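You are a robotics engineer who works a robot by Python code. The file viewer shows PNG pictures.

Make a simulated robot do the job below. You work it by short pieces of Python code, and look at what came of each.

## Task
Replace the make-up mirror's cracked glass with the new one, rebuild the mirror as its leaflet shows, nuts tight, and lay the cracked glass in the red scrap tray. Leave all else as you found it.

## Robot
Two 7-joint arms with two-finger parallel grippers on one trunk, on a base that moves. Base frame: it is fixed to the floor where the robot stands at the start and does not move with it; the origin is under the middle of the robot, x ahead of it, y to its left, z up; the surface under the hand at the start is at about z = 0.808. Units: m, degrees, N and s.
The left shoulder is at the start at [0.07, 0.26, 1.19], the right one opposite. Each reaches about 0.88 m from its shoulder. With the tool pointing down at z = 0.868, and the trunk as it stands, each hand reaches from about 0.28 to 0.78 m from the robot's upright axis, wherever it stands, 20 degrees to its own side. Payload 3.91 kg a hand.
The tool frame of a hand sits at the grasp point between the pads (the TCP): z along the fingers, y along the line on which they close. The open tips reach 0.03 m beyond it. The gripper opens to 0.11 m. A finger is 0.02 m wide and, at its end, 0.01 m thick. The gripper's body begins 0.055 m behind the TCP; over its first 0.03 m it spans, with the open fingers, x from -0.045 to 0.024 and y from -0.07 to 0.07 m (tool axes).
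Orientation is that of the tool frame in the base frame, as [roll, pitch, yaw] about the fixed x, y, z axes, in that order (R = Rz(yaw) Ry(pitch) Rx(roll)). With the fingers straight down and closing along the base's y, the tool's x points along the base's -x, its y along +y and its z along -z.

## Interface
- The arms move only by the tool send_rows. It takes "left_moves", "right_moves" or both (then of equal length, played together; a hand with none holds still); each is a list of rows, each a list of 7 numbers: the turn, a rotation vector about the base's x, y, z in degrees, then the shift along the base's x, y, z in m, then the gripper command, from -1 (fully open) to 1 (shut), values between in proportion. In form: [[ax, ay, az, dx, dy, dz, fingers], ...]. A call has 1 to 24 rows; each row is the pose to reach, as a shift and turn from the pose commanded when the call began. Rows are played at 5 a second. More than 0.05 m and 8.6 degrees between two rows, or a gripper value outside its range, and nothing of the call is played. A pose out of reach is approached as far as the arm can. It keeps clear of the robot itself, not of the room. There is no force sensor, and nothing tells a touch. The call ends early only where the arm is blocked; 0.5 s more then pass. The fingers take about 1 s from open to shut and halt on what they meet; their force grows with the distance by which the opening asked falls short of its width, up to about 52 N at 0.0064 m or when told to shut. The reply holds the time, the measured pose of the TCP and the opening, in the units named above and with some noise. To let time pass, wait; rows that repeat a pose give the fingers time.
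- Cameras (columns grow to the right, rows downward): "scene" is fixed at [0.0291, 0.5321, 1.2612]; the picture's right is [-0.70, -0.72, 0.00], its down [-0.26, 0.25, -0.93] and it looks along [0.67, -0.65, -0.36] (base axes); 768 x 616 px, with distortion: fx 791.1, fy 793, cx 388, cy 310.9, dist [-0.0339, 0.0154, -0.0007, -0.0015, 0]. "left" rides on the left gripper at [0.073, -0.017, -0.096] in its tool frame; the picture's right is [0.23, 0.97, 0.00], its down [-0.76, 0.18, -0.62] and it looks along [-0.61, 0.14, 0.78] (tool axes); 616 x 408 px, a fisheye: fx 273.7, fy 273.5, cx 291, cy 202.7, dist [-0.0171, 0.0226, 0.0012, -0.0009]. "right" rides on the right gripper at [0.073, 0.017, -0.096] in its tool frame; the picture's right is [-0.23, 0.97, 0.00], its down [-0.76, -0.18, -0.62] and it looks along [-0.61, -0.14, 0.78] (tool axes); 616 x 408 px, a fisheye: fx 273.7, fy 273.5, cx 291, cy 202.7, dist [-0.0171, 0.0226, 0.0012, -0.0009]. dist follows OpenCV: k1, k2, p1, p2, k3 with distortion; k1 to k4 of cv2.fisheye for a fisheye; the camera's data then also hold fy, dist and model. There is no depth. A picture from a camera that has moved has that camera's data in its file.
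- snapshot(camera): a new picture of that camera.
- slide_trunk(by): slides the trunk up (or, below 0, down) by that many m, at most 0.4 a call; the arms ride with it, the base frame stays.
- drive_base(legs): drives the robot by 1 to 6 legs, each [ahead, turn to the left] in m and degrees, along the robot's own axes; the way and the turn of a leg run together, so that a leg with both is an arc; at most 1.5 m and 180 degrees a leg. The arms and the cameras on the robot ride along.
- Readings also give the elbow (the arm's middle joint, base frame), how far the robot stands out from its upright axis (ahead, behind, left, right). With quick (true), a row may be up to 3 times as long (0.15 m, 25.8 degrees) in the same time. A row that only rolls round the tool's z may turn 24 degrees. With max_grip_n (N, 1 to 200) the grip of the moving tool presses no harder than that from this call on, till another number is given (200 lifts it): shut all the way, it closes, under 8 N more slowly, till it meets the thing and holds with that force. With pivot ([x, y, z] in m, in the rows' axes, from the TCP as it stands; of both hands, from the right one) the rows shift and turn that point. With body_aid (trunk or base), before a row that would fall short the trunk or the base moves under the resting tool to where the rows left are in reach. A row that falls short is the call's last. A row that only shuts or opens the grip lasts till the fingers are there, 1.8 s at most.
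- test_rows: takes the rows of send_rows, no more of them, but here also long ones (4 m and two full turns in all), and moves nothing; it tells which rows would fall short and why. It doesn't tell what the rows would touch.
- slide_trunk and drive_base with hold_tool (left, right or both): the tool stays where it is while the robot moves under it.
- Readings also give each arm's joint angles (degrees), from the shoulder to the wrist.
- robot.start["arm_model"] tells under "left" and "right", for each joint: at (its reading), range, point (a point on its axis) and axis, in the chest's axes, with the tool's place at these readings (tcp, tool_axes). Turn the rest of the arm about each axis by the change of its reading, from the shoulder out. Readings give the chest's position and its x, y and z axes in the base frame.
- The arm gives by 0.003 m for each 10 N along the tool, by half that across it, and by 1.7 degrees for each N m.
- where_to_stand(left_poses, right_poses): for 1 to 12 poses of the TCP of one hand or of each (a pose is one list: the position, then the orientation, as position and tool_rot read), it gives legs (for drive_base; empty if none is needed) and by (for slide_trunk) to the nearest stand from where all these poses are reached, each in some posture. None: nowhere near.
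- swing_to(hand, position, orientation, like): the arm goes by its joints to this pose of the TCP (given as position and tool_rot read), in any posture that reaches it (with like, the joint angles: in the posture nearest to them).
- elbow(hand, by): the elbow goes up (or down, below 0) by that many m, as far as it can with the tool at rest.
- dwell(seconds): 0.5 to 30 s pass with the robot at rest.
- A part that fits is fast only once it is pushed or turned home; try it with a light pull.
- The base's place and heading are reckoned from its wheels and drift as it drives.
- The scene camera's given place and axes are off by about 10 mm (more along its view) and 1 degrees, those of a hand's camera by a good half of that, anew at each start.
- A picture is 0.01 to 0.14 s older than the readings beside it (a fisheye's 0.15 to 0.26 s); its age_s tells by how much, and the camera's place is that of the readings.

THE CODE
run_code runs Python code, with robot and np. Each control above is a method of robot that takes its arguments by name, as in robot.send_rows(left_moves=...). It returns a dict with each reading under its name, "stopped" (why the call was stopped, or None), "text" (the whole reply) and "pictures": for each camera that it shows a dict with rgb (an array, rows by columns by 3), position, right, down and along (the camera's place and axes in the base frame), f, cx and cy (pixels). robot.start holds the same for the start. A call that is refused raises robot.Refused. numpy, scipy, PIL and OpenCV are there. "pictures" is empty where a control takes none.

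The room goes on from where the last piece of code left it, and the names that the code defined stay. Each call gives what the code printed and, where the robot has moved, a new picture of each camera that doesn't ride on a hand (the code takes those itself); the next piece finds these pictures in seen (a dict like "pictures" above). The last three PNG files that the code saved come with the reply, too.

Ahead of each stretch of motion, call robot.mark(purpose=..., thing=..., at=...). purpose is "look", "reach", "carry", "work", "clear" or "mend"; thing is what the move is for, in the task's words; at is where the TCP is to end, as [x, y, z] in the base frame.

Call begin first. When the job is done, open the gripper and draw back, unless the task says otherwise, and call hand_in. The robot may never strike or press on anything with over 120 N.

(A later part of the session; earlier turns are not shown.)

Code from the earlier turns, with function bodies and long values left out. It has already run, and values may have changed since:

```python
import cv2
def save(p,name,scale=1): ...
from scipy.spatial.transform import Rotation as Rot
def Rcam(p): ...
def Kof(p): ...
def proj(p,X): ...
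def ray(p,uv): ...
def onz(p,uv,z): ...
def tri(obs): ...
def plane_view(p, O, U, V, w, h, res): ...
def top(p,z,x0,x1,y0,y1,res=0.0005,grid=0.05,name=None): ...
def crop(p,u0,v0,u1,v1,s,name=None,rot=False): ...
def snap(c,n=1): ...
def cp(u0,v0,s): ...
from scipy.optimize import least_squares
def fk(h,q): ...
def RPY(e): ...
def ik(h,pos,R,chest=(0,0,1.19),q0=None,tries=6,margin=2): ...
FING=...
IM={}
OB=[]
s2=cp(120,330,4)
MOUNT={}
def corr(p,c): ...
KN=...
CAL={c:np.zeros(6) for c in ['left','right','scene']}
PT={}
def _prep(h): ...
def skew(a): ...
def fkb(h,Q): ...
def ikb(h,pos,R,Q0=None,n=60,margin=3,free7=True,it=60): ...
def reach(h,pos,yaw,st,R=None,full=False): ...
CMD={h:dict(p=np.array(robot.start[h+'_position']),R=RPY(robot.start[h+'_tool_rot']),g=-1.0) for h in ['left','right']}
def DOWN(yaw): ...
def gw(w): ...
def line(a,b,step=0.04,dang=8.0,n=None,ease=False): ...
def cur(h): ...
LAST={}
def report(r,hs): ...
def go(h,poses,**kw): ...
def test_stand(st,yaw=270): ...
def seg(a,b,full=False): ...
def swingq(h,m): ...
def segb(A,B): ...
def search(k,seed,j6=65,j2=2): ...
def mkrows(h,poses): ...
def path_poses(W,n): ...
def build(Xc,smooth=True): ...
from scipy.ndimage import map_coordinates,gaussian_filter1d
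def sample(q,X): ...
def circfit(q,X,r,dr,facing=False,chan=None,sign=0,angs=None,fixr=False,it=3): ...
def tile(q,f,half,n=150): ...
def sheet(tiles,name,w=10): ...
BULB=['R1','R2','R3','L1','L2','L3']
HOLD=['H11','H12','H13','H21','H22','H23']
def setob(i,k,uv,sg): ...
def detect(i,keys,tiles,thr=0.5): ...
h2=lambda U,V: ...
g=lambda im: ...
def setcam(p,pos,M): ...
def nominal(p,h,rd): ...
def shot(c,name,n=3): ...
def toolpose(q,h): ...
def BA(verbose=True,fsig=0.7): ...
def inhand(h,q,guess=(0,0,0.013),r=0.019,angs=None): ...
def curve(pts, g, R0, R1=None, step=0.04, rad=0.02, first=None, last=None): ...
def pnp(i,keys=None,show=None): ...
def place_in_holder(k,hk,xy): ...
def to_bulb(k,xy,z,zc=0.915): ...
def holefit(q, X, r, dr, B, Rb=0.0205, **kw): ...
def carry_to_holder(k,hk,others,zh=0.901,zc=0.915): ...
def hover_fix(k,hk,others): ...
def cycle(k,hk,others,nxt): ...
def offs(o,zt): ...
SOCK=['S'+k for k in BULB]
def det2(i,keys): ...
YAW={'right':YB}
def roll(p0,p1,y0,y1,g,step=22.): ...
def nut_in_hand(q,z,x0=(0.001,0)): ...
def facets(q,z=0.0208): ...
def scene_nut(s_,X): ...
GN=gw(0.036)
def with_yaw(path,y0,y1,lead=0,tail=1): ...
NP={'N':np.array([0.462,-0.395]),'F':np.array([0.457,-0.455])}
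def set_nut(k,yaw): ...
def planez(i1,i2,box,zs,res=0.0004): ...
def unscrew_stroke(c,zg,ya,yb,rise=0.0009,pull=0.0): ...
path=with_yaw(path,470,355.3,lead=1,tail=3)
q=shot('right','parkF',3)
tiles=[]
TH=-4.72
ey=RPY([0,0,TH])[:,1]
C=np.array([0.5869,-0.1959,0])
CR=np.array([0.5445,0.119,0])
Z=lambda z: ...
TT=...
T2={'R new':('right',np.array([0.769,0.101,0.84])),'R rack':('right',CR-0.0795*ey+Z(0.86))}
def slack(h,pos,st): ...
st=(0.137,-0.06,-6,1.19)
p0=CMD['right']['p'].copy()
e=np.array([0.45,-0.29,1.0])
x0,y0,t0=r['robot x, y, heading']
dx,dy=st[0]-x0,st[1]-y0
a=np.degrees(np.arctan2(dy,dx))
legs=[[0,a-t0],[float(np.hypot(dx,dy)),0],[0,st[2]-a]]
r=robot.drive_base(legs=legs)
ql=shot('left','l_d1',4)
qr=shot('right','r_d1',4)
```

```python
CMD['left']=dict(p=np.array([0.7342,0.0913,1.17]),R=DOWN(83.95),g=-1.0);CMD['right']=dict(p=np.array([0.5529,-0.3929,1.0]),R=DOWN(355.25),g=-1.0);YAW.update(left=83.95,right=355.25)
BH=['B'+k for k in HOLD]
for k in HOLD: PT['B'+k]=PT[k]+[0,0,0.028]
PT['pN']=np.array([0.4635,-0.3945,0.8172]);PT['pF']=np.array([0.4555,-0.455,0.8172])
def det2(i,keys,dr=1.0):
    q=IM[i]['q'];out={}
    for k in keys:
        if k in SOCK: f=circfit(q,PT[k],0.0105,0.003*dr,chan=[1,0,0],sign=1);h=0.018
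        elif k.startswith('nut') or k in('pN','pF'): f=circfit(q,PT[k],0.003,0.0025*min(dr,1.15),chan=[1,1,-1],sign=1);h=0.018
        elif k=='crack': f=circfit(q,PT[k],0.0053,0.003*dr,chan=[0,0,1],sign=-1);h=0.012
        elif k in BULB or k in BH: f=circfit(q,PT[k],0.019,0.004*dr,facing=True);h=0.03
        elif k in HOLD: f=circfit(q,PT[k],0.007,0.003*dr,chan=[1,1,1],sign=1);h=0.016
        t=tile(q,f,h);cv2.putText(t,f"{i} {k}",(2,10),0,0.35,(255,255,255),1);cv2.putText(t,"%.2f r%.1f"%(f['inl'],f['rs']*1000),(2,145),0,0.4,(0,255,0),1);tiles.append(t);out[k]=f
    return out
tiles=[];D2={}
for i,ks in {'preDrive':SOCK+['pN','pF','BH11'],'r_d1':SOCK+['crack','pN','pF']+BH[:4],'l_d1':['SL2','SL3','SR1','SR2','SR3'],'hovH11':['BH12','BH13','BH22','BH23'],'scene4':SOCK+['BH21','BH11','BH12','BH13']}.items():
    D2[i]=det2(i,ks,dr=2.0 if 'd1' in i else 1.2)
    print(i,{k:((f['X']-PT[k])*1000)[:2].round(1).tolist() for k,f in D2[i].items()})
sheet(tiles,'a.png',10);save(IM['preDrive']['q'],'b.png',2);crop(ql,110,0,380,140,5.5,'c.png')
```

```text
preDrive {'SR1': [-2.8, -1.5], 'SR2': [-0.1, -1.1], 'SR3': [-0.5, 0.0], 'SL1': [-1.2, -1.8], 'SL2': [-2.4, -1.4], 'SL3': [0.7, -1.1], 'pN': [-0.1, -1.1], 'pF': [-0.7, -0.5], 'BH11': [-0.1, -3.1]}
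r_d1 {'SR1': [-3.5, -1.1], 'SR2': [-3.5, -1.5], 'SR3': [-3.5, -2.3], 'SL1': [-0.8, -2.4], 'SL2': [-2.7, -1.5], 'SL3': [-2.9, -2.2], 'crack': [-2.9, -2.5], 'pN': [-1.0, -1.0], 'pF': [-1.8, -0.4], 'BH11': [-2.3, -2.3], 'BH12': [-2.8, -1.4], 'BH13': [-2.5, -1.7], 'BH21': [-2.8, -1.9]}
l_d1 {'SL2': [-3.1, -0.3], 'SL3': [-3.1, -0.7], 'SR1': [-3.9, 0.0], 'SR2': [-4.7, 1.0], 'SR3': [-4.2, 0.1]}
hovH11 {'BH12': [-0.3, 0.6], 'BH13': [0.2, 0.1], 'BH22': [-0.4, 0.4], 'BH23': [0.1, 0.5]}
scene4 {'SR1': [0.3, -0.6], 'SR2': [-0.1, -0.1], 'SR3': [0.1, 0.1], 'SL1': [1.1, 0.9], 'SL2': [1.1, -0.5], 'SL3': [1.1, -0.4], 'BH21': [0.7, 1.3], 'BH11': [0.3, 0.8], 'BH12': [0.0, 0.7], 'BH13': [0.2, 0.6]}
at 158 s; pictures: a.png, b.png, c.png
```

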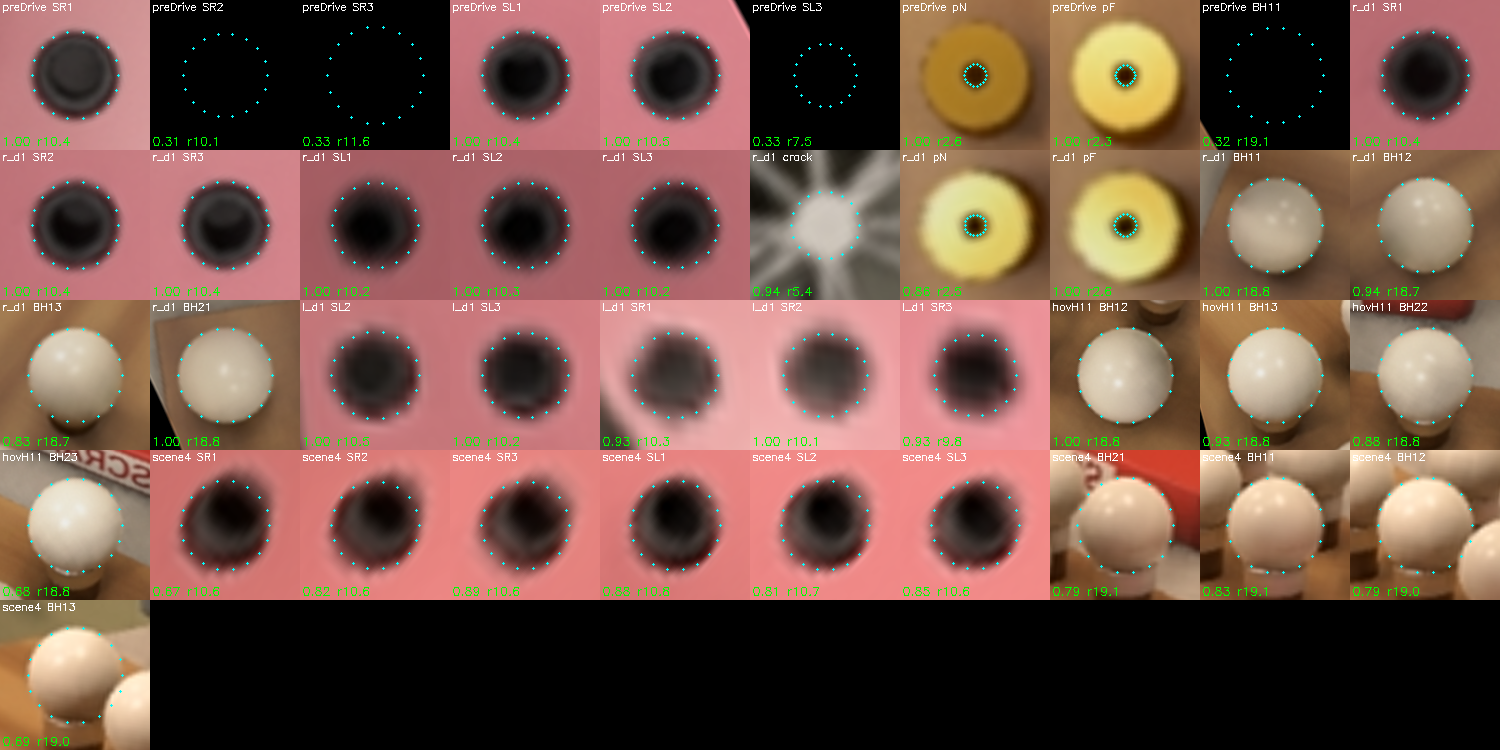

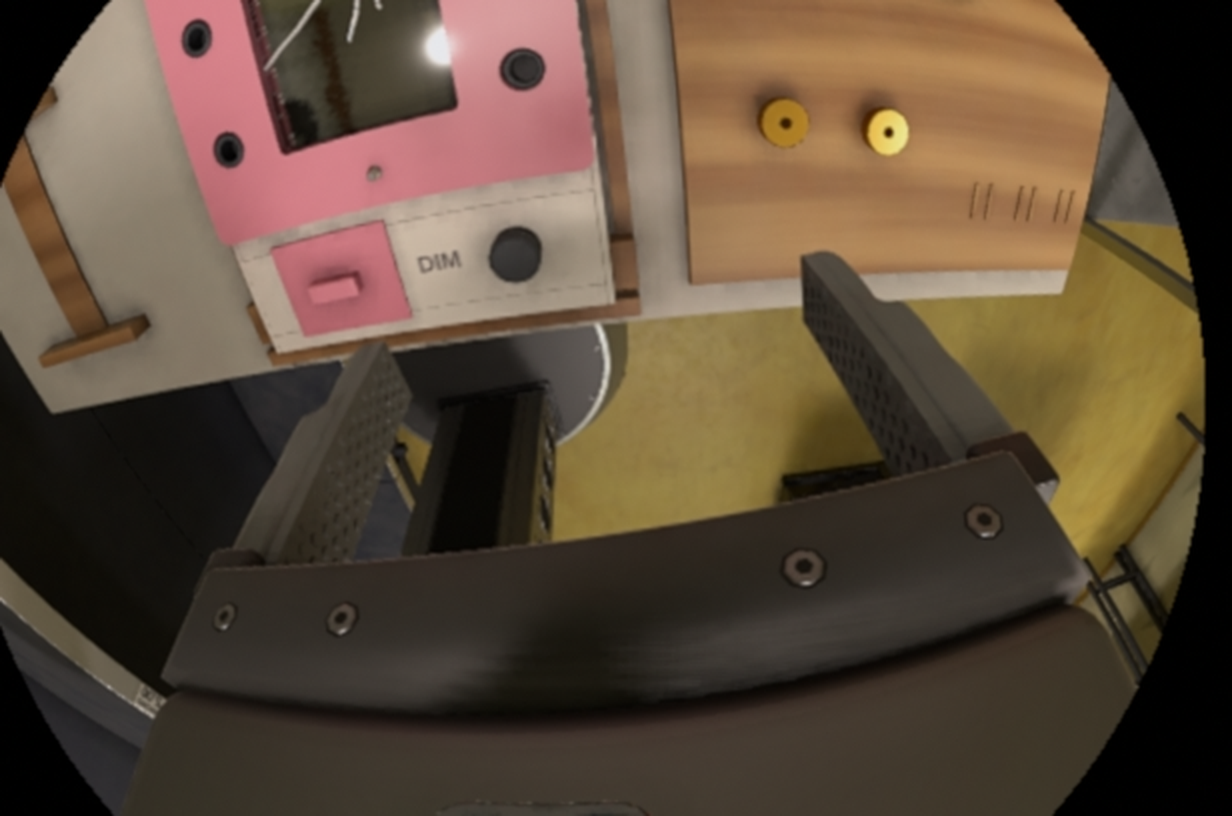

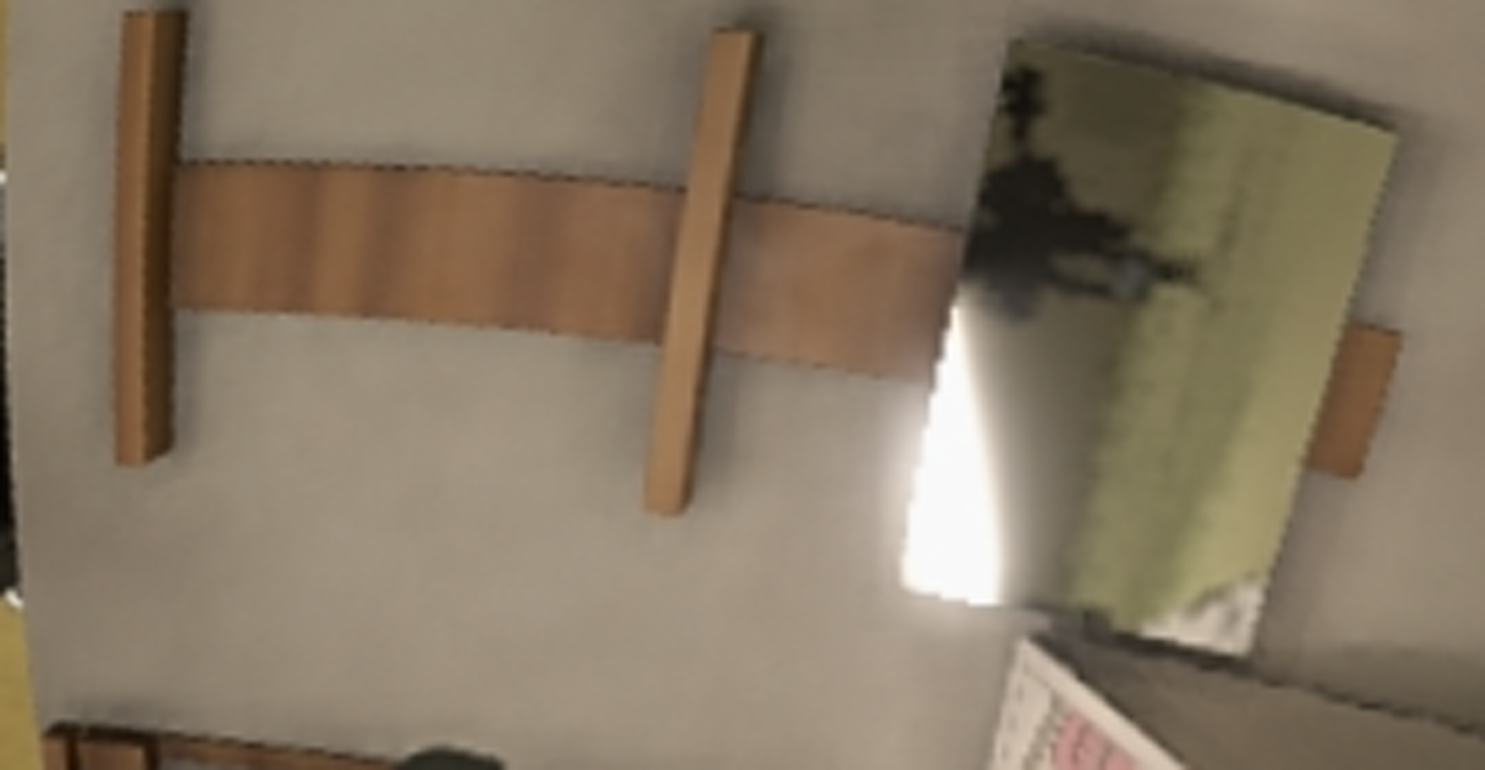

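```python
from scipy.sparse import lil_matrix
for i,dd in D2.items():
    for k,f in dd.items():
        if f['inl']>0.65: setob('scene0' if i=='scene4' else i,k,f['uv'],(0.25 if f['inl']>0.85 else 0.4)*(1.6 if i=='scene4' and k in SOCK else 1))
tiles=[]
for i,ks in {'nutN_hov':['SR1'],'parkN':['SR1'],'nF0':['SR2','SR3','crack','nutF','BH21']}.items():
    for k,f in det2(i,ks,1.5).items():
        if f['inl']>0.8: setob(i,k,f['uv'],0.3)
c5=cp(110,0,5.5)
for k,uv in dict(gNL=(1008,42),gFL=(1397,135),gFR=(1247,657),gNR=(903,588),rkFR=(684,515),rkFL=(757,33),lfL=(1027,640)).items(): setob('l_d1',k,c5(*uv),0.7)
for k,uv in dict(rkNR=c5(141,464),rkNL=c5(158,11)).items(): setob('l_d1',k,uv,0.7)
setob('scene0','rkNR',s2(1337,657),0.7);setob('scene0','rkNL',s2(806,924),0.7)
setob('r_d1','brd',h2(459,27),0.8)
for i in IM: IM[i]['grp']=1 if i in('l_d1','r_d1') else 0
G=np.zeros(6)   # old frame -> present reckoned frame
GP=np.array([0.55,-0.2,0.82])
def moved(p,g):
    R=Rot.from_rotvec(g[3:]).as_matrix();return setcam(p,GP+R@(p['position']-GP)+g[:3],Rcam(p)@R.T)
def shot(c,name,n=3):
    raw=snap(c,n);p=raw if c=='scene' else nominal(raw,c,LAST);q=corr(p,CAL[c])
    IM[name]=dict(cam=c,raw=raw,p=p,q=moved(q,G) if c=='scene' else q,rd=dict(LAST),cmd=cur(c) if c!='scene' else None,grp=0 if c=='scene' else 1);return IM[name]['q']
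PSIG=np.r_[[0.0007]*3,[0.002]*3]
def BA(verbose=(),fsig=0.7,last=4):
    global G
    cams=['left','right','scene'];cnt={}
    for i,k,uv,sg in OB: cnt.setdefault(k,[]).append((i,uv))
    pts=[k for k in cnt if len(cnt[k])>1];pi={k:j for j,k in enumerate(pts)}
    by={i:[(pi[k],uv,sg) for i2,k,uv,sg in OB if i2==i and k in pi] for i in IM}
    act=[i for i in IM if by[i]];ims=[i for i in act if IM[i]['cam']!='scene'];ii={i:j for j,i in enumerate(ims)}
    X0=[PT[k] if k in PT else tri([(IM[i]['q'],uv) for i,uv in cnt[k]])[0] for k in pts]
    x0=np.r_[np.concatenate([CAL[c] for c in cams]),G,np.zeros(6*len(ims)),np.ravel(X0)];o=24+6*len(ims)
    arr={i:([b[0] for b in by[i]],np.array([b[1] for b in by[i]]),np.array([b[2] for b in by[i]])) for i in act}
    def cam(x,i,mv=True):
        j=cams.index(IM[i]['cam']);q=corr(IM[i]['p'],x[6*j:6*j+6]+(x[24+6*ii[i]:30+6*ii[i]] if i in ii else 0))
        return moved(q,x[18:24]) if IM[i]['grp']==0 and mv else q
    def f(x,dep=None):
        X=x[o:].reshape(-1,3);res=[]
        for i in act:
            idx,uv,sg=arr[i];res.append(((proj(cam(x,i),X[idx])-uv)/sg[:,None]).ravel())
            if dep is not None:
                j=cams.index(IM[i]['cam']);b=list(range(6*j,6*j+6))+list(range(18,24))+(list(range(24+6*ii[i],30+6*ii[i])) if i in ii else [])
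                for k in idx: dep+=[b+[o+3*k,o+3*k+1,o+3*k+2]]*2
        for i2,Xk,uv,sg in KN:
            res.append((proj(cam(x,i2,False),Xk)[0]-uv)/sg)
            if dep is not None: dep+=[list(range(12,18))]*2
        for j,h in enumerate(cams[:2]):
            res.append(((proj(corr(MOUNT[h],x[6*j:6*j+6]),[a for a,b in FING[h]])-np.array([b for a,b in FING[h]]))/fsig).ravel())
            if dep is not None: dep+=[list(range(6*j,6*j+6))]*len(res[-1])
        sg=np.r_[[0.004]*3,[0.008]*3]
        res.append(x[:o]/np.r_[sg,sg,sg*2.2,[0.01,0.01,0.0004,0.0007,0.0007,0.02],np.tile(PSIG,len(ims))])
        if dep is not None: dep+=[[k] for k in range(o)]
        return np.concatenate(res)
    dep=[];r0=f(x0,dep);Sp=lil_matrix((len(r0),len(x0)))
    for a,b in enumerate(dep): Sp[a,b]=1
    from scipy.optimize._numdiff import approx_derivative,group_columns
    grp=group_columns(Sp);x=x0
    for it in range(8):
        r=f(x);J=approx_derivative(f,x,method='2-point',abs_step=1e-7,f0=r,sparsity=(Sp,grp)).toarray()
        w=1/np.sqrt(1+(r/2)**2);H=J.T@(J*w[:,None]);x=x-np.linalg.solve(H+1e-3*np.eye(len(x)),J.T@(w*r))
    r=f(x);sd=np.sqrt(np.diag(np.linalg.inv(H)));G=x[18:24];X=x[o:].reshape(-1,3);S=sd[o:].reshape(-1,3)
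    for j,c in enumerate(cams): CAL[c]=x[6*j:6*j+6]
    for i in IM: IM[i]['q']=cam(x,i)
    PT.update({k:X[j] for k,j in pi.items()})
    print('rms %.2f'%np.sqrt(np.mean(r**2)))
    for j,c in enumerate(cams+['G']): print(c,(x[6*j:6*j+3]*1000).round(1),np.degrees(x[6*j+3:6*j+6]).round(2),'sd',(sd[6*j:6*j+3]*1000).round(1),np.degrees(sd[6*j+3:6*j+6]).round(2))
    for k,j in pi.items():
        if k in verbose: print(k,X[j].round(4),(S[j]*1000).round(1),len(cnt[k]),'maxerr %.1f'%max(np.linalg.norm(proj(IM[i]['q'],X[j])[0]-uv) for i,uv in cnt[k]))
    for h in FING: print(h,(proj(corr(MOUNT[h],CAL[h]),[a for a,b in FING[h]])-np.array([b for a,b in FING[h]])).round(1).tolist())
    for i in ims[-last:]:
        h=IM[i]['cam'];T,R=toolpose(cam(x,i,False),h);rd=IM[i].get('rd',robot.start)
        print(i,'tool',T.round(4),'minus reading',((T-rd[h+'_position'])*1000).round(1),np.degrees(Rot.from_matrix(R@RPY(rd[h+'_tool_rot']).T).as_rotvec()).round(2))
BA(verbose=SOCK+BH+['pN','pF','nutN','nutF','crack','gNL','gFL','gFR','gNR','rkFR','rkFL','rkNR','rkNL','rkFRb','brd'],last=12)
d=lambda a,b: np.linalg.norm(PT[a]-PT[b]).round(4)
print('glass',d('gFL','gFR'),d('gNL','gNR'),d('gFL','gNL'),d('gFR','gNR'),'win',d('wRN','wLN'),d('wRF','wLF'),d('wRN','wRF'),d('wLN','wLF'))
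```

```text
rms 0.64
left [-4.7 -5.1  0.8] [0.28 0.61 0.11] sd [0.4 0.4 0.5] [0.11 0.1  0.1 ]
right [-1.2  1.   7.2] [-0.39  0.37 -0.08] sd [0.2 0.3 0.3] [0.09 0.07 0.06]
scene [ 2.  -1.  22.2] [0.84 1.02 0.19] sd [1.4 1.8 1.5] [0.12 0.09 0.11]
G [-1.8 -1.3 -0.1] [-0.    0.01 -0.27] sd [0.8 0.8 0.4] [0.04 0.04 0.1 ]
nutN [ 0.4827 -0.1889  0.8384] [0.8 0.8 0.6] 11 maxerr 1.6
nutF [ 0.6856 -0.2069  0.8378] [0.9 0.8 0.8] 8 maxerr 0.5
crack [ 0.6065 -0.213   0.818 ] [0.8 0.8 0.6] 10 maxerr 1.3
gFL [0.8268 0.1783 0.8225] [1.4 1.1 1.5] 4 maxerr 0.8
gFR [0.8122 0.0081 0.8216] [1.6 1.2 1.5] 3 maxerr 0.8
gNR [0.7049 0.0181 0.8224] [1.1 1.  1.1] 5 maxerr 0.4
gNL [0.7185 0.1858 0.8234] [1.3 1.  1.3] 4 maxerr 1.1
rkFR [0.6359 0.034  0.8191] [1.2 1.  1.2] 3 maxerr 0.7
rkFL [0.6483 0.1825 0.8185] [1.3 1.  1.2] 3 maxerr 0.1
rkFRb [0.6264 0.0341 0.7973] [1.5 1.1 1.4] 2 maxerr 0.2
brd [ 0.6493 -0.3583  0.8041] [1.  0.8 1.1] 7 maxerr 1.3
SR1 [ 0.5116 -0.2737  0.8262] [0.8 0.8 0.5] 12 maxerr 0.4
SR3 [ 0.6426 -0.2851  0.8263] [0.8 0.7 0.6] 7 maxerr 0.2
SR2 [ 0.5771 -0.2793  0.8263] [0.8 0.7 0.6] 9 maxerr 0.4
SL1 [ 0.5259 -0.1104  0.8266] [0.8 0.9 0.6] 5 maxerr 0.6
SL2 [ 0.5918 -0.116   0.8263] [0.8 0.8 0.6] 4 maxerr 0.3
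pN [ 0.4626 -0.3954  0.8171] [1.  0.8 1.3] 2 maxerr 0.0
pF [ 0.4536 -0.4554  0.8169] [1.2 0.9 1.4] 2 maxerr 0.0
SL3 [ 0.6574 -0.1216  0.8261] [0.8 0.8 0.7] 3 maxerr 0.3
BH11 [ 0.5585 -0.3859  0.8452] [0.8 0.7 0.8] 2 maxerr 0.1
BH12 [ 0.5531 -0.4432  0.8451] [0.8 0.7 0.8] 3 maxerr 0.1
BH13 [ 0.5486 -0.5023  0.845 ] [0.9 0.9 0.9] 3 maxerr 0.1
BH21 [ 0.6182 -0.3904  0.8447] [0.8 0.7 0.7] 3 maxerr 0.3
rkNR [0.4506 0.0501 0.8199] [1.4 1.3 1.2] 2 maxerr 0.2
rkNL [0.4644 0.1974 0.8188] [1.5 1.2 1.2] 2 maxerr 0.1
right [[1.2, 0.2], [0.1, -0.1], [-1.2, 0.5], [-0.8, 0.4], [1.5, 0.3], [1.1, 0.5], [-0.7, 1.7]]
left [[0.4, 0.8], [0.2, -0.9], [-0.6, 0.6], [0.2, -1.2]]
hovH21 tool [ 0.6218 -0.3887  0.9001] minus reading [ 0.8 -0.2  0.3] [ 0.01 -0.03 -0.02]
gL1 tool [ 0.5272 -0.1093  0.8673] minus reading [-0.4 -0.5 -0.6] [0.05 0.06 0.  ]
hovH11 tool [ 0.5617 -0.3845  0.9014] minus reading [-0.7 -0.5  0.5] [0.03 0.06 0.02]
nN0 tool [ 0.4856 -0.1866  0.8584] minus reading [ 0.8 -0.9  0.9] [-0.08  0.02  0.03]
nN1 tool [ 0.4854 -0.1876  0.8586] minus reading [-0.7  1.1  0.3] [-0.01  0.08  0.08]
nN2 tool [ 0.4833 -0.1881  0.8589] minus reading [ 1.   0.9 -0.6] [-0.25 -0.11 -0.61]
nutN_hov tool [ 0.4641 -0.3957  0.8463] minus reading [1.9 0.8 0.3] [ 0.04 -0.19 -0.14]
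parkN tool [ 0.4644 -0.3921  0.8379] minus reading [0.4 0.1 0.2] [-0.   -0.08 -0.03]
nF0 tool [ 0.6872 -0.2033  0.8584] minus reading [ 0.5 -0.  -0. ] [ 0.07 -0.03  0.01]
preDrive tool [ 0.4508 -0.2904  0.9997] minus reading [ 1.   0.6 -0. ] [ 0.05 -0.15  0.07]
l_d1 tool [0.734  0.0921 1.1703] minus reading [0.5 0.2 0.4] [ 0.05 -0.07  0.04]
r_d1 tool [ 0.553  -0.3937  0.9996] minus reading [-0.3 -0.3  0.3] [ 0.1  -0.    0.07]
glass 0.1708 0.1683 0.1086 0.1078 win 0.0974 0.0987 0.1576 0.1576
at 158 s; pictures: none, as the robot has not moved
```

```python
def mirror_frame():
    S=np.array([PT[k] for k in SOCK]);C=S.mean(0)
    M=np.array([[x,y] for y in(-1,1) for x in(-1,0,1)])*[0.0658,0.082]
    d=(S-C)[:,:2];th=np.arctan2((M[:,0]*d[:,1]-M[:,1]*d[:,0]).sum(),(M*d).sum());R=RPY([0,0,np.degrees(th)])
    return C,np.degrees(th),R[:,0],R[:,1],((S-C)@R).round(4)
C,TH,ex,ey,loc=mirror_frame();print(C,TH,loc.tolist())
YL=TH;FG=np.r_[(C+0.0795*ey)[:2],0.8503];GF=gw(0.080)
p0=CMD['left']['p'].copy()
path=curve([p0,FG+[0.01,0.02,0.10],FG+[0,0,0.032]],(-1.0,GF),DOWN(83.95),DOWN(YL),step=0.04,rad=0.03)
print(len(path),robot.test_rows(left_moves=mkrows('left',path+[(FG,DOWN(YL),GF),(np.r_[(CR+0.0795*ey)[:2],0.89],DOWN(YL),1),(np.r_[(CR+0.0795*ey)[:2],0.85],DOWN(YL),1)]))['text'])
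print(np.array([p for p,_,_ in path]).round(3).tolist())
robot.mark(purpose='reach',thing='frame',at=FG.tolist())
r=go('left',path);YAW['left']=YL;print(r['left_elbow'],r['right_position'],r['chest position'])
q=shot('left','l_f0',4);save(q,'a.png',2)
top(q,C[2],0.45,0.72,-0.32,-0.05,0.0003,grid=0.02,name='b.png')
```

```text
[ 0.58438548 -0.19768549  0.82631318] -5.045121215165563 [[-0.0659, -0.0821, -0.0001], [-0.0001, -0.082, -0.0], [0.0657, -0.0819, -0.0], [-0.066, 0.0818, 0.0003], [0.0002, 0.082, 0.0], [0.066, 0.0822, -0.0002]]
16 every row is in reach
[[0.726, 0.08, 1.157], [0.718, 0.068, 1.143], [0.709, 0.055, 1.128], [0.699, 0.041, 1.112], [0.688, 0.026, 1.094], [0.677, 0.01, 1.076], [0.665, -0.007, 1.056], [0.653, -0.024, 1.036], [0.641, -0.042, 1.016], [0.629, -0.058, 0.997], [0.618, -0.075, 0.978], [0.608, -0.089, 0.96], [0.602, -0.099, 0.94], [0.598, -0.107, 0.92], [0.594, -0.113, 0.901], [0.591, -0.118, 0.882]]
left t=162.5 pos [ 0.5897 -0.1171  0.883 ] err mm [-1.7  1.4  0.7] rot err [ 0.01  0.1  -0.05] w 0.0802 q [108.9, -8.2, -125.1, 98.6, -50.3, 13.4, 16.6] 
[0.5798, 0.0784, 1.2873] [0.5535, -0.3929, 0.9995] [0.1365, -0.0559, 1.1816]
at 162 s; pictures: scene, a.png, b.png
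```

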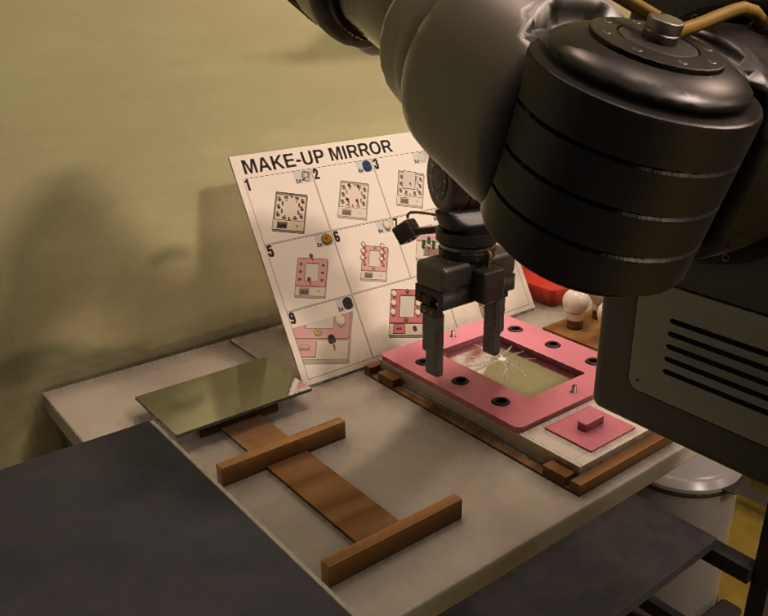

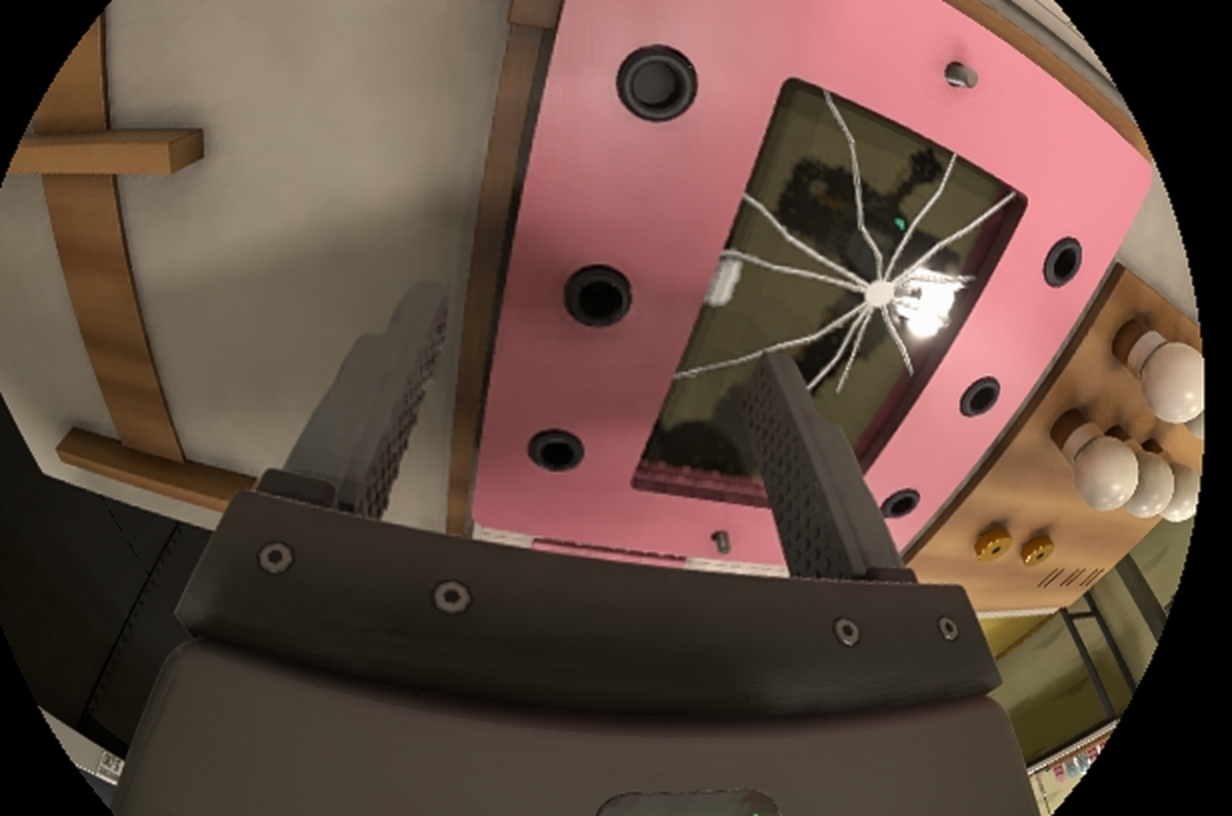

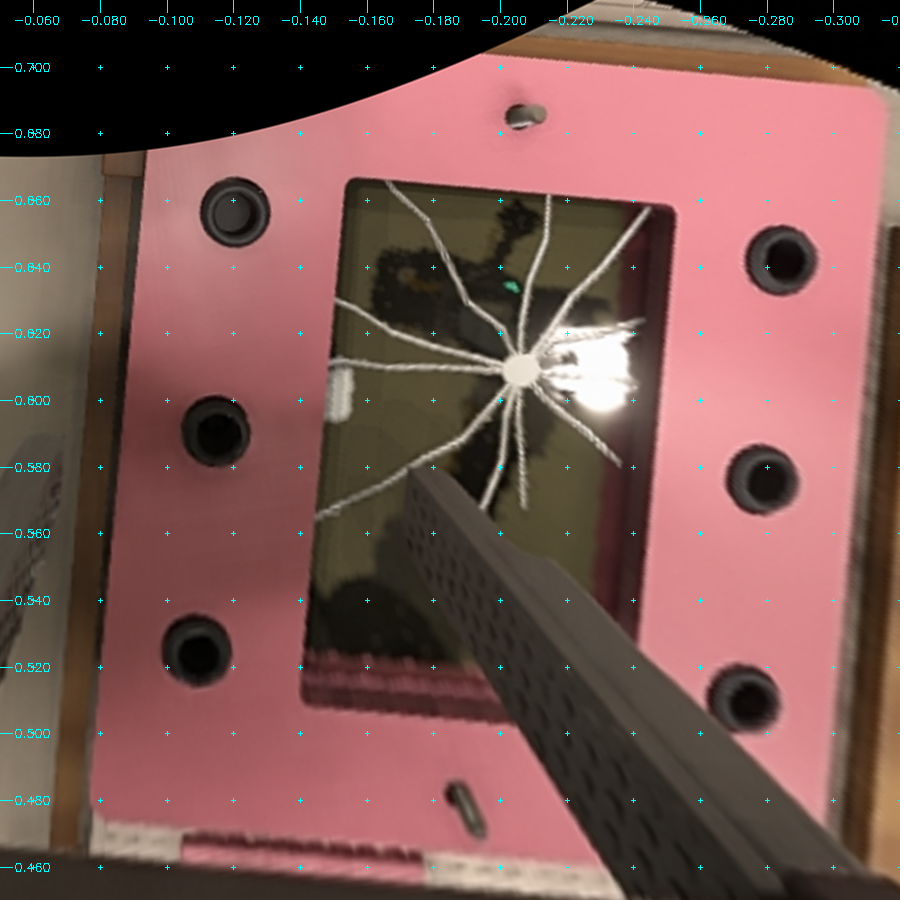

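```python
tiles=[]
for k,f in det2('l_f0',SOCK+['crack','BH11'],1.2).items():
    if f['inl']>0.7: setob('l_f0',k,f['uv'],0.2 if k in SOCK else 0.4)
setob('l_f0','rkFR',h2(167,140),1.0);setob('l_f0','brd',h2(1116,264),1.0)
sheet(tiles,'a.png',8)
BA(verbose=SOCK+['crack','rkFR'],last=3)
def edge(q,A,B,n,dr=0.003,chan=None,sign=0,m=25):
    A,B,n=map(np.array,(A,B,n));t=np.linspace(0,1,m);rr=np.linspace(-dr,dr,81)
    c=sample(q,(A+(B-A)*t[:,None])[:,None,:]+n*rr[None,:,None])
    if chan is None: g=np.linalg.norm(gaussian_filter1d(c,2,axis=1,order=1,mode='nearest'),axis=2)
    else:
        g=gaussian_filter1d(c@np.array(chan,float),2,axis=1,order=1,mode='nearest');g=g*sign if sign else np.abs(g)
    d=rr[g.argmax(1)];L=np.linalg.norm(B-A)
    s_=least_squares(lambda v:(d-v[0]-v[1]*(t-.5)*L)/0.00015,[np.median(d),0],loss='cauchy',x_scale=[1e-3,1e-2])
    return round(s_.x[0]*1000,2),round(float(np.degrees(s_.x[1])),2),round(float((np.abs(s_.fun)<2).mean()),2)
C,TH,ex,ey,loc=mirror_frame();q=IM['l_f0']['q'];print(C,TH)
for nm,y in [('outer L',0.110),('win L',0.049),('win R',-0.049),('outer R',-0.110)]:
    print(nm,edge(q,C+y*ey-0.03*ex,C+y*ey+0.07*ex,ey,chan=[1,-1,0]))
for nm,x in [('win F',0.079),('win N',-0.079),('outer F',0.12),('outer N',-0.12)]:
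    print(nm,edge(q,C+x*ex+(-0.04 if x>0 else 0.0)*ey,C+x*ex+(0.04 if x<0.1 else 0)*ey,ex,chan=[1,-1,0]))
T,R=toolpose(q,'left');print('tool',T,'cmd',CMD['left']['p'],'in mirror',((T-C)@RPY([0,0,TH])).round(4),Rot.from_matrix(R@DOWN(TH).T).as_rotvec(degrees=True))
```

```text
rms 0.65
left [-4.6 -5.1  0.7] [0.28 0.64 0.12] sd [0.3 0.4 0.4] [0.1  0.09 0.09]
right [-1.2  1.   7.2] [-0.4   0.37 -0.06] sd [0.2 0.3 0.3] [0.08 0.07 0.06]
scene [ 2.  -0.5 22.2] [0.81 1.02 0.19] sd [1.4 1.7 1.5] [0.11 0.08 0.1 ]
G [-2.2 -0.7 -0.1] [-0.    0.   -0.26] sd [0.6 0.6 0.3] [0.04 0.04 0.1 ]
crack [ 0.6061 -0.2125  0.8181] [0.6 0.6 0.5] 10 maxerr 1.3
rkFR [0.6353 0.0346 0.8192] [0.8 0.8 0.8] 4 maxerr 0.6
SR1 [ 0.5112 -0.2731  0.8263] [0.6 0.6 0.5] 12 maxerr 0.4
SR3 [ 0.6423 -0.2846  0.8264] [0.6 0.6 0.5] 8 maxerr 0.2
SR2 [ 0.5767 -0.2788  0.8264] [0.6 0.6 0.5] 10 maxerr 0.4
SL1 [ 0.5255 -0.1095  0.8264] [0.6 0.6 0.5] 6 maxerr 0.6
SL2 [ 0.5913 -0.1153  0.8265] [0.6 0.6 0.6] 5 maxerr 0.3
SL3 [ 0.6569 -0.1211  0.8263] [0.6 0.6 0.6] 4 maxerr 0.3
right [[1.2, 0.1], [0.1, -0.1], [-1.2, 0.5], [-0.8, 0.4], [1.6, 0.2], [1.1, 0.5], [-0.7, 1.7]]
left [[0.4, 0.9], [0.1, -0.8], [-0.8, 0.7], [0.1, -1.1]]
l_d1 tool [0.7339 0.0924 1.1703] minus reading [0.4 0.5 0.4] [ 0.08 -0.05  0.04]
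r_d1 tool [ 0.5527 -0.3934  0.9997] minus reading [-0.6  0.   0.4] [0.12 0.02 0.08]
l_f0 tool [ 0.5899 -0.1173  0.8825] minus reading [ 0.2 -0.2 -0.5] [ 0.03 -0.01  0.01]
[ 0.58398316 -0.19705917  0.8263585 ] -5.040458271179529
outer L (np.float64(0.18), -0.11, 1.0)
win L (np.float64(1.09), -0.13, 1.0)
win R (np.float64(-0.56), -0.15, 0.92)
outer R (np.float64(-0.22), -0.04, 0.96)
win F (np.float64(0.59), 0.02, 1.0)
win N (np.float64(-0.63), -0.28, 0.76)
outer F (np.float64(-0.15), 0.05, 1.0)
outer N (np.float64(0.53), 0.36, 0.8)
tool [ 0.58989618 -0.11729872  0.88246039] cmd [ 0.59137672 -0.1184935   0.8823    ] in mirror [-0.0011  0.08    0.0561] [ 0.03476019  0.09454363 -0.0477102 ]
at 162 s; pictures: a.png
```

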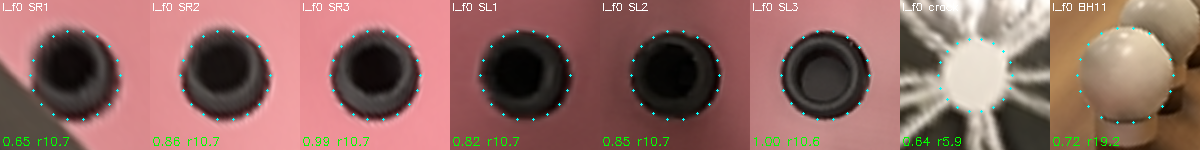

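```python
FG=np.r_[CMD['left']['p'][:2]+0.0008*ex[:2],0.8503];RL=DOWN(YL)
r=go('left',[(FG+[0,0,0.016],RL,GF),(FG+[0,0,0.005],RL,GF),(FG,RL,GF),(FG,RL,GF),(FG,RL,1.0)],max_grip_n=45)
q=shot('left','l_f1',4);tiles=[];FH={}
for k,f in det2('l_f1',['SL1','SL2','SL3','SR2','SR3'],1.0).items():
    if f['inl']>0.7: setob('l_f1',k,f['uv'],0.25)
T,R,e=pnp('l_f1');print('tool',T.round(4),'in mirror',((T-C)@RPY([0,0,TH])).round(4),Rot.from_matrix(R@DOWN(TH).T).as_rotvec(degrees=True).round(2),e)
save(IM['l_f1']['q'],'a.png',2)
if 0.055<r['left_gripper_width']<0.062:
    robot.mark(purpose='carry',thing='frame',at=[*(CR+0.08*ey)[:2],0.85])
    r=go('left',[(FG+[0,0,z],RL,1.0) for z in (0.003,0.007,0.013,0.022)])
    q=shot('left','l_f2',4);save(q,'b.png',2);crop(snap('scene',3),360,290,620,470,5.5,'c.png')
```

```text
left t=164.5 pos [ 0.5915 -0.1154  0.8498] err mm [-0.7  3.2 -0.5] rot err [-0.09  0.11 -0.05] w 0.0595 q [102.9, -7.8, -124.2, 95.6, -53.2, 9.5, 13.6] 
tool [ 0.5924 -0.1171  0.8502] in mirror [0.0014 0.0803 0.0239] [-0.03  0.1  -0.04] 0.7385182945575637
left t=165.8 pos [ 0.5915 -0.1173  0.8717] err mm [-0.7  1.3 -0.6] rot err [ 0.21  0.08 -0.06] w 0.0595 q [105.4, -7.3, -122.4, 96.9, -54.5, 11.5, 14.3]
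at 166 s; pictures: scene, a.png, b.png, c.png
```

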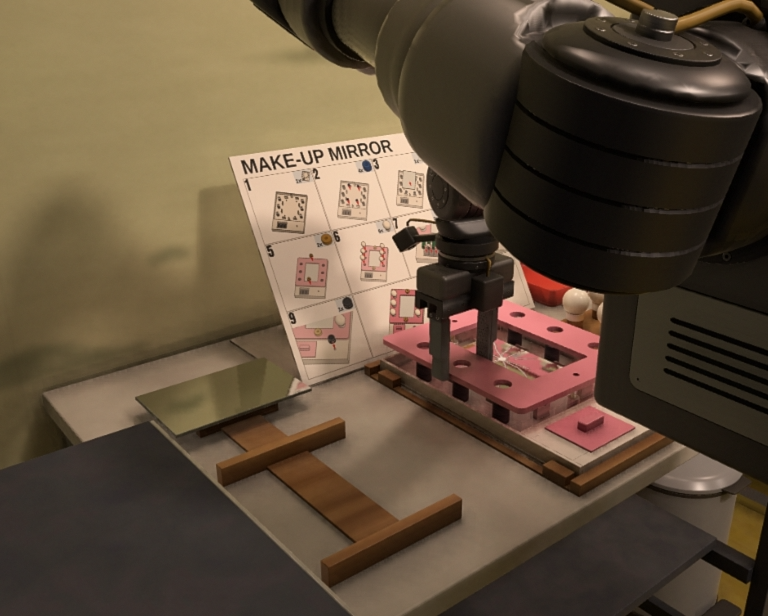

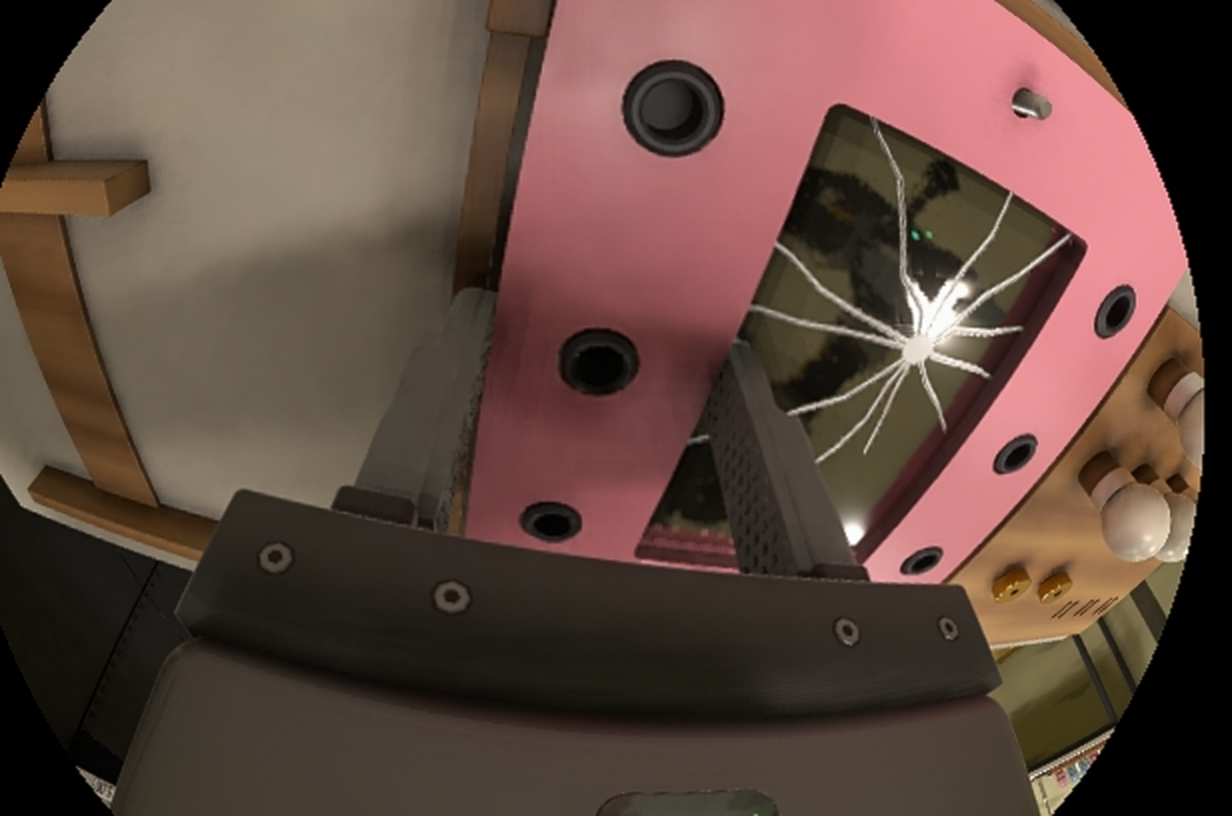

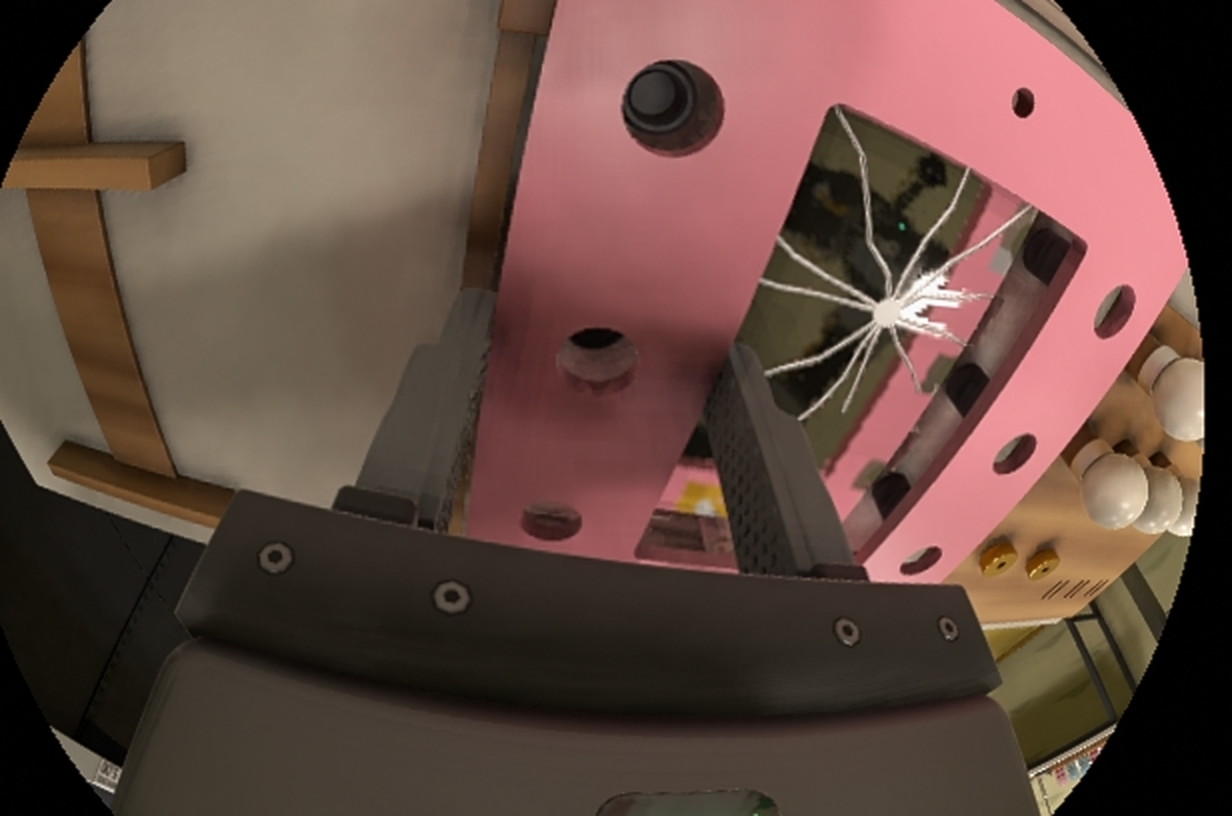

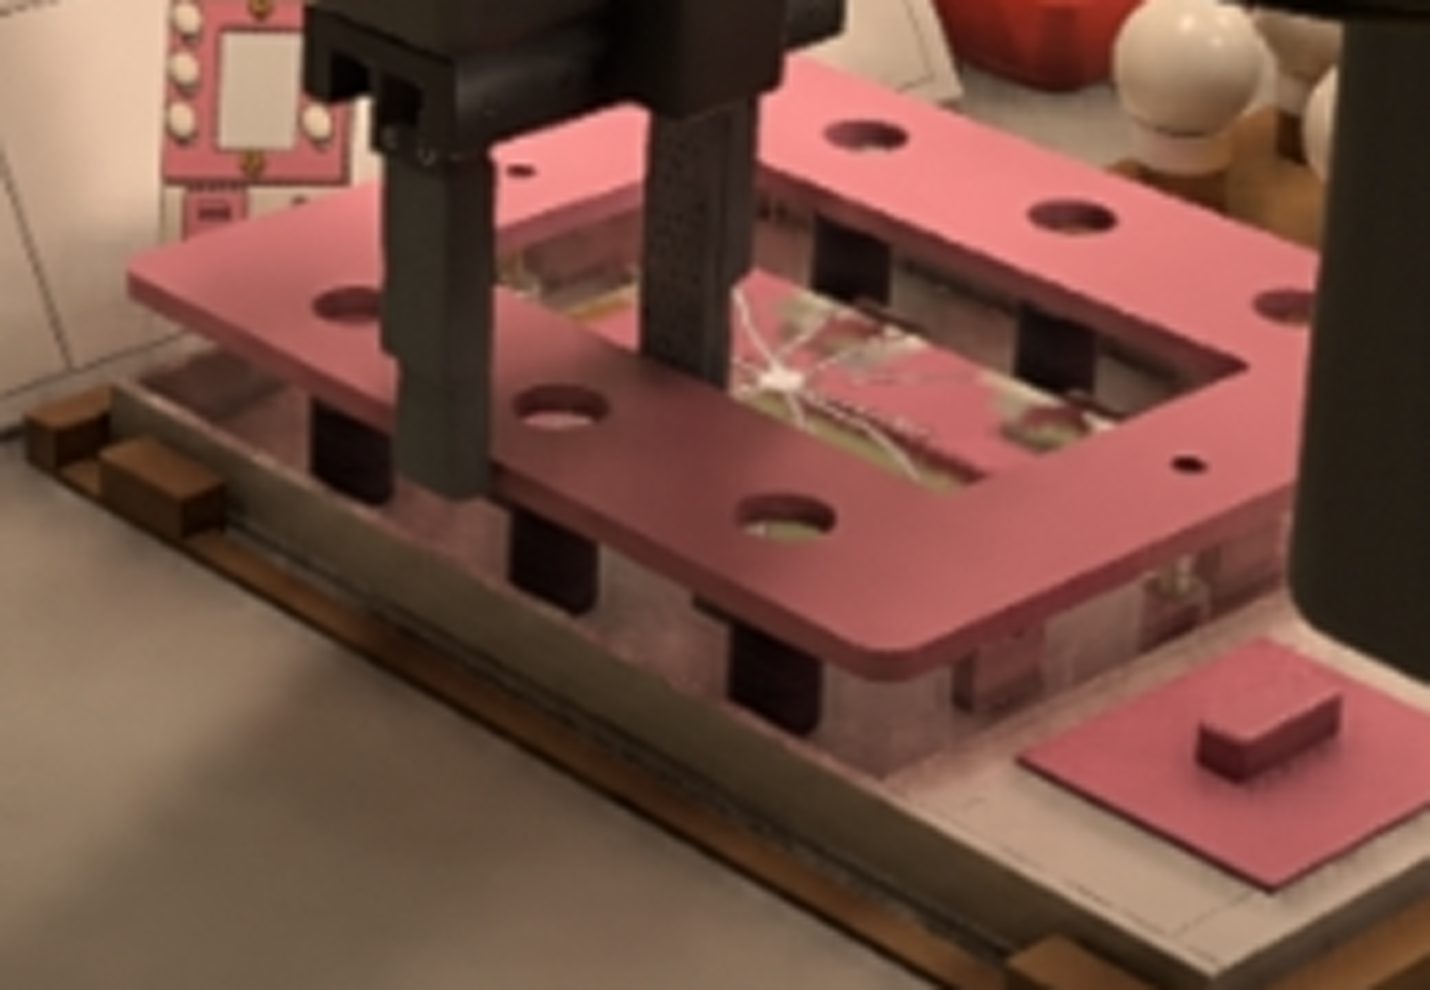

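```python
CR=np.mean([PT[k] for k in ['rkFR','rkFL','rkNR','rkNL']],0)-0.006*ex;print(CR)
RG=np.r_[(CR+0.0803*ey+0.001*ex)[:2],0.8500];p0=CMD['left']['p'].copy()
path=curve([p0,np.r_[p0[:2],0.885],np.r_[RG[:2],0.885],RG+[0,0,0.010]],1.0,RL,step=0.032,rad=0.012)+[(RG+[0,0,0.004],RL,1.0),(RG,RL,1.0)]
print(len(path),robot.test_rows(left_moves=mkrows('left',path))['text'])
robot.mark(purpose='carry',thing='frame',at=RG.tolist())
r=go('left',path);print(r['left_elbow'])
q=shot('left','l_f3',4);save(q,'a.png',2);s_=shot('scene','scene5',6);crop(s_,360,290,620,470,5.8,'b.png');crop(s_,170,370,500,600,4.4,'c.png')
```

```text
[0.54331758 0.11715554 0.8190629 ]
15 every row is in reach
left t=169.3 pos [0.5491 0.1989 0.8514] err mm [-2.3  1.8  1.4] rot err [-0.2   0.02 -0.15] w 0.0595 q [100.7, 44.4, -123.6, 130.7, -64.7, -10.6, -7.5] 
[0.5437, 0.4102, 1.2195]
at 169 s; pictures: scene, a.png, b.png, c.png
```

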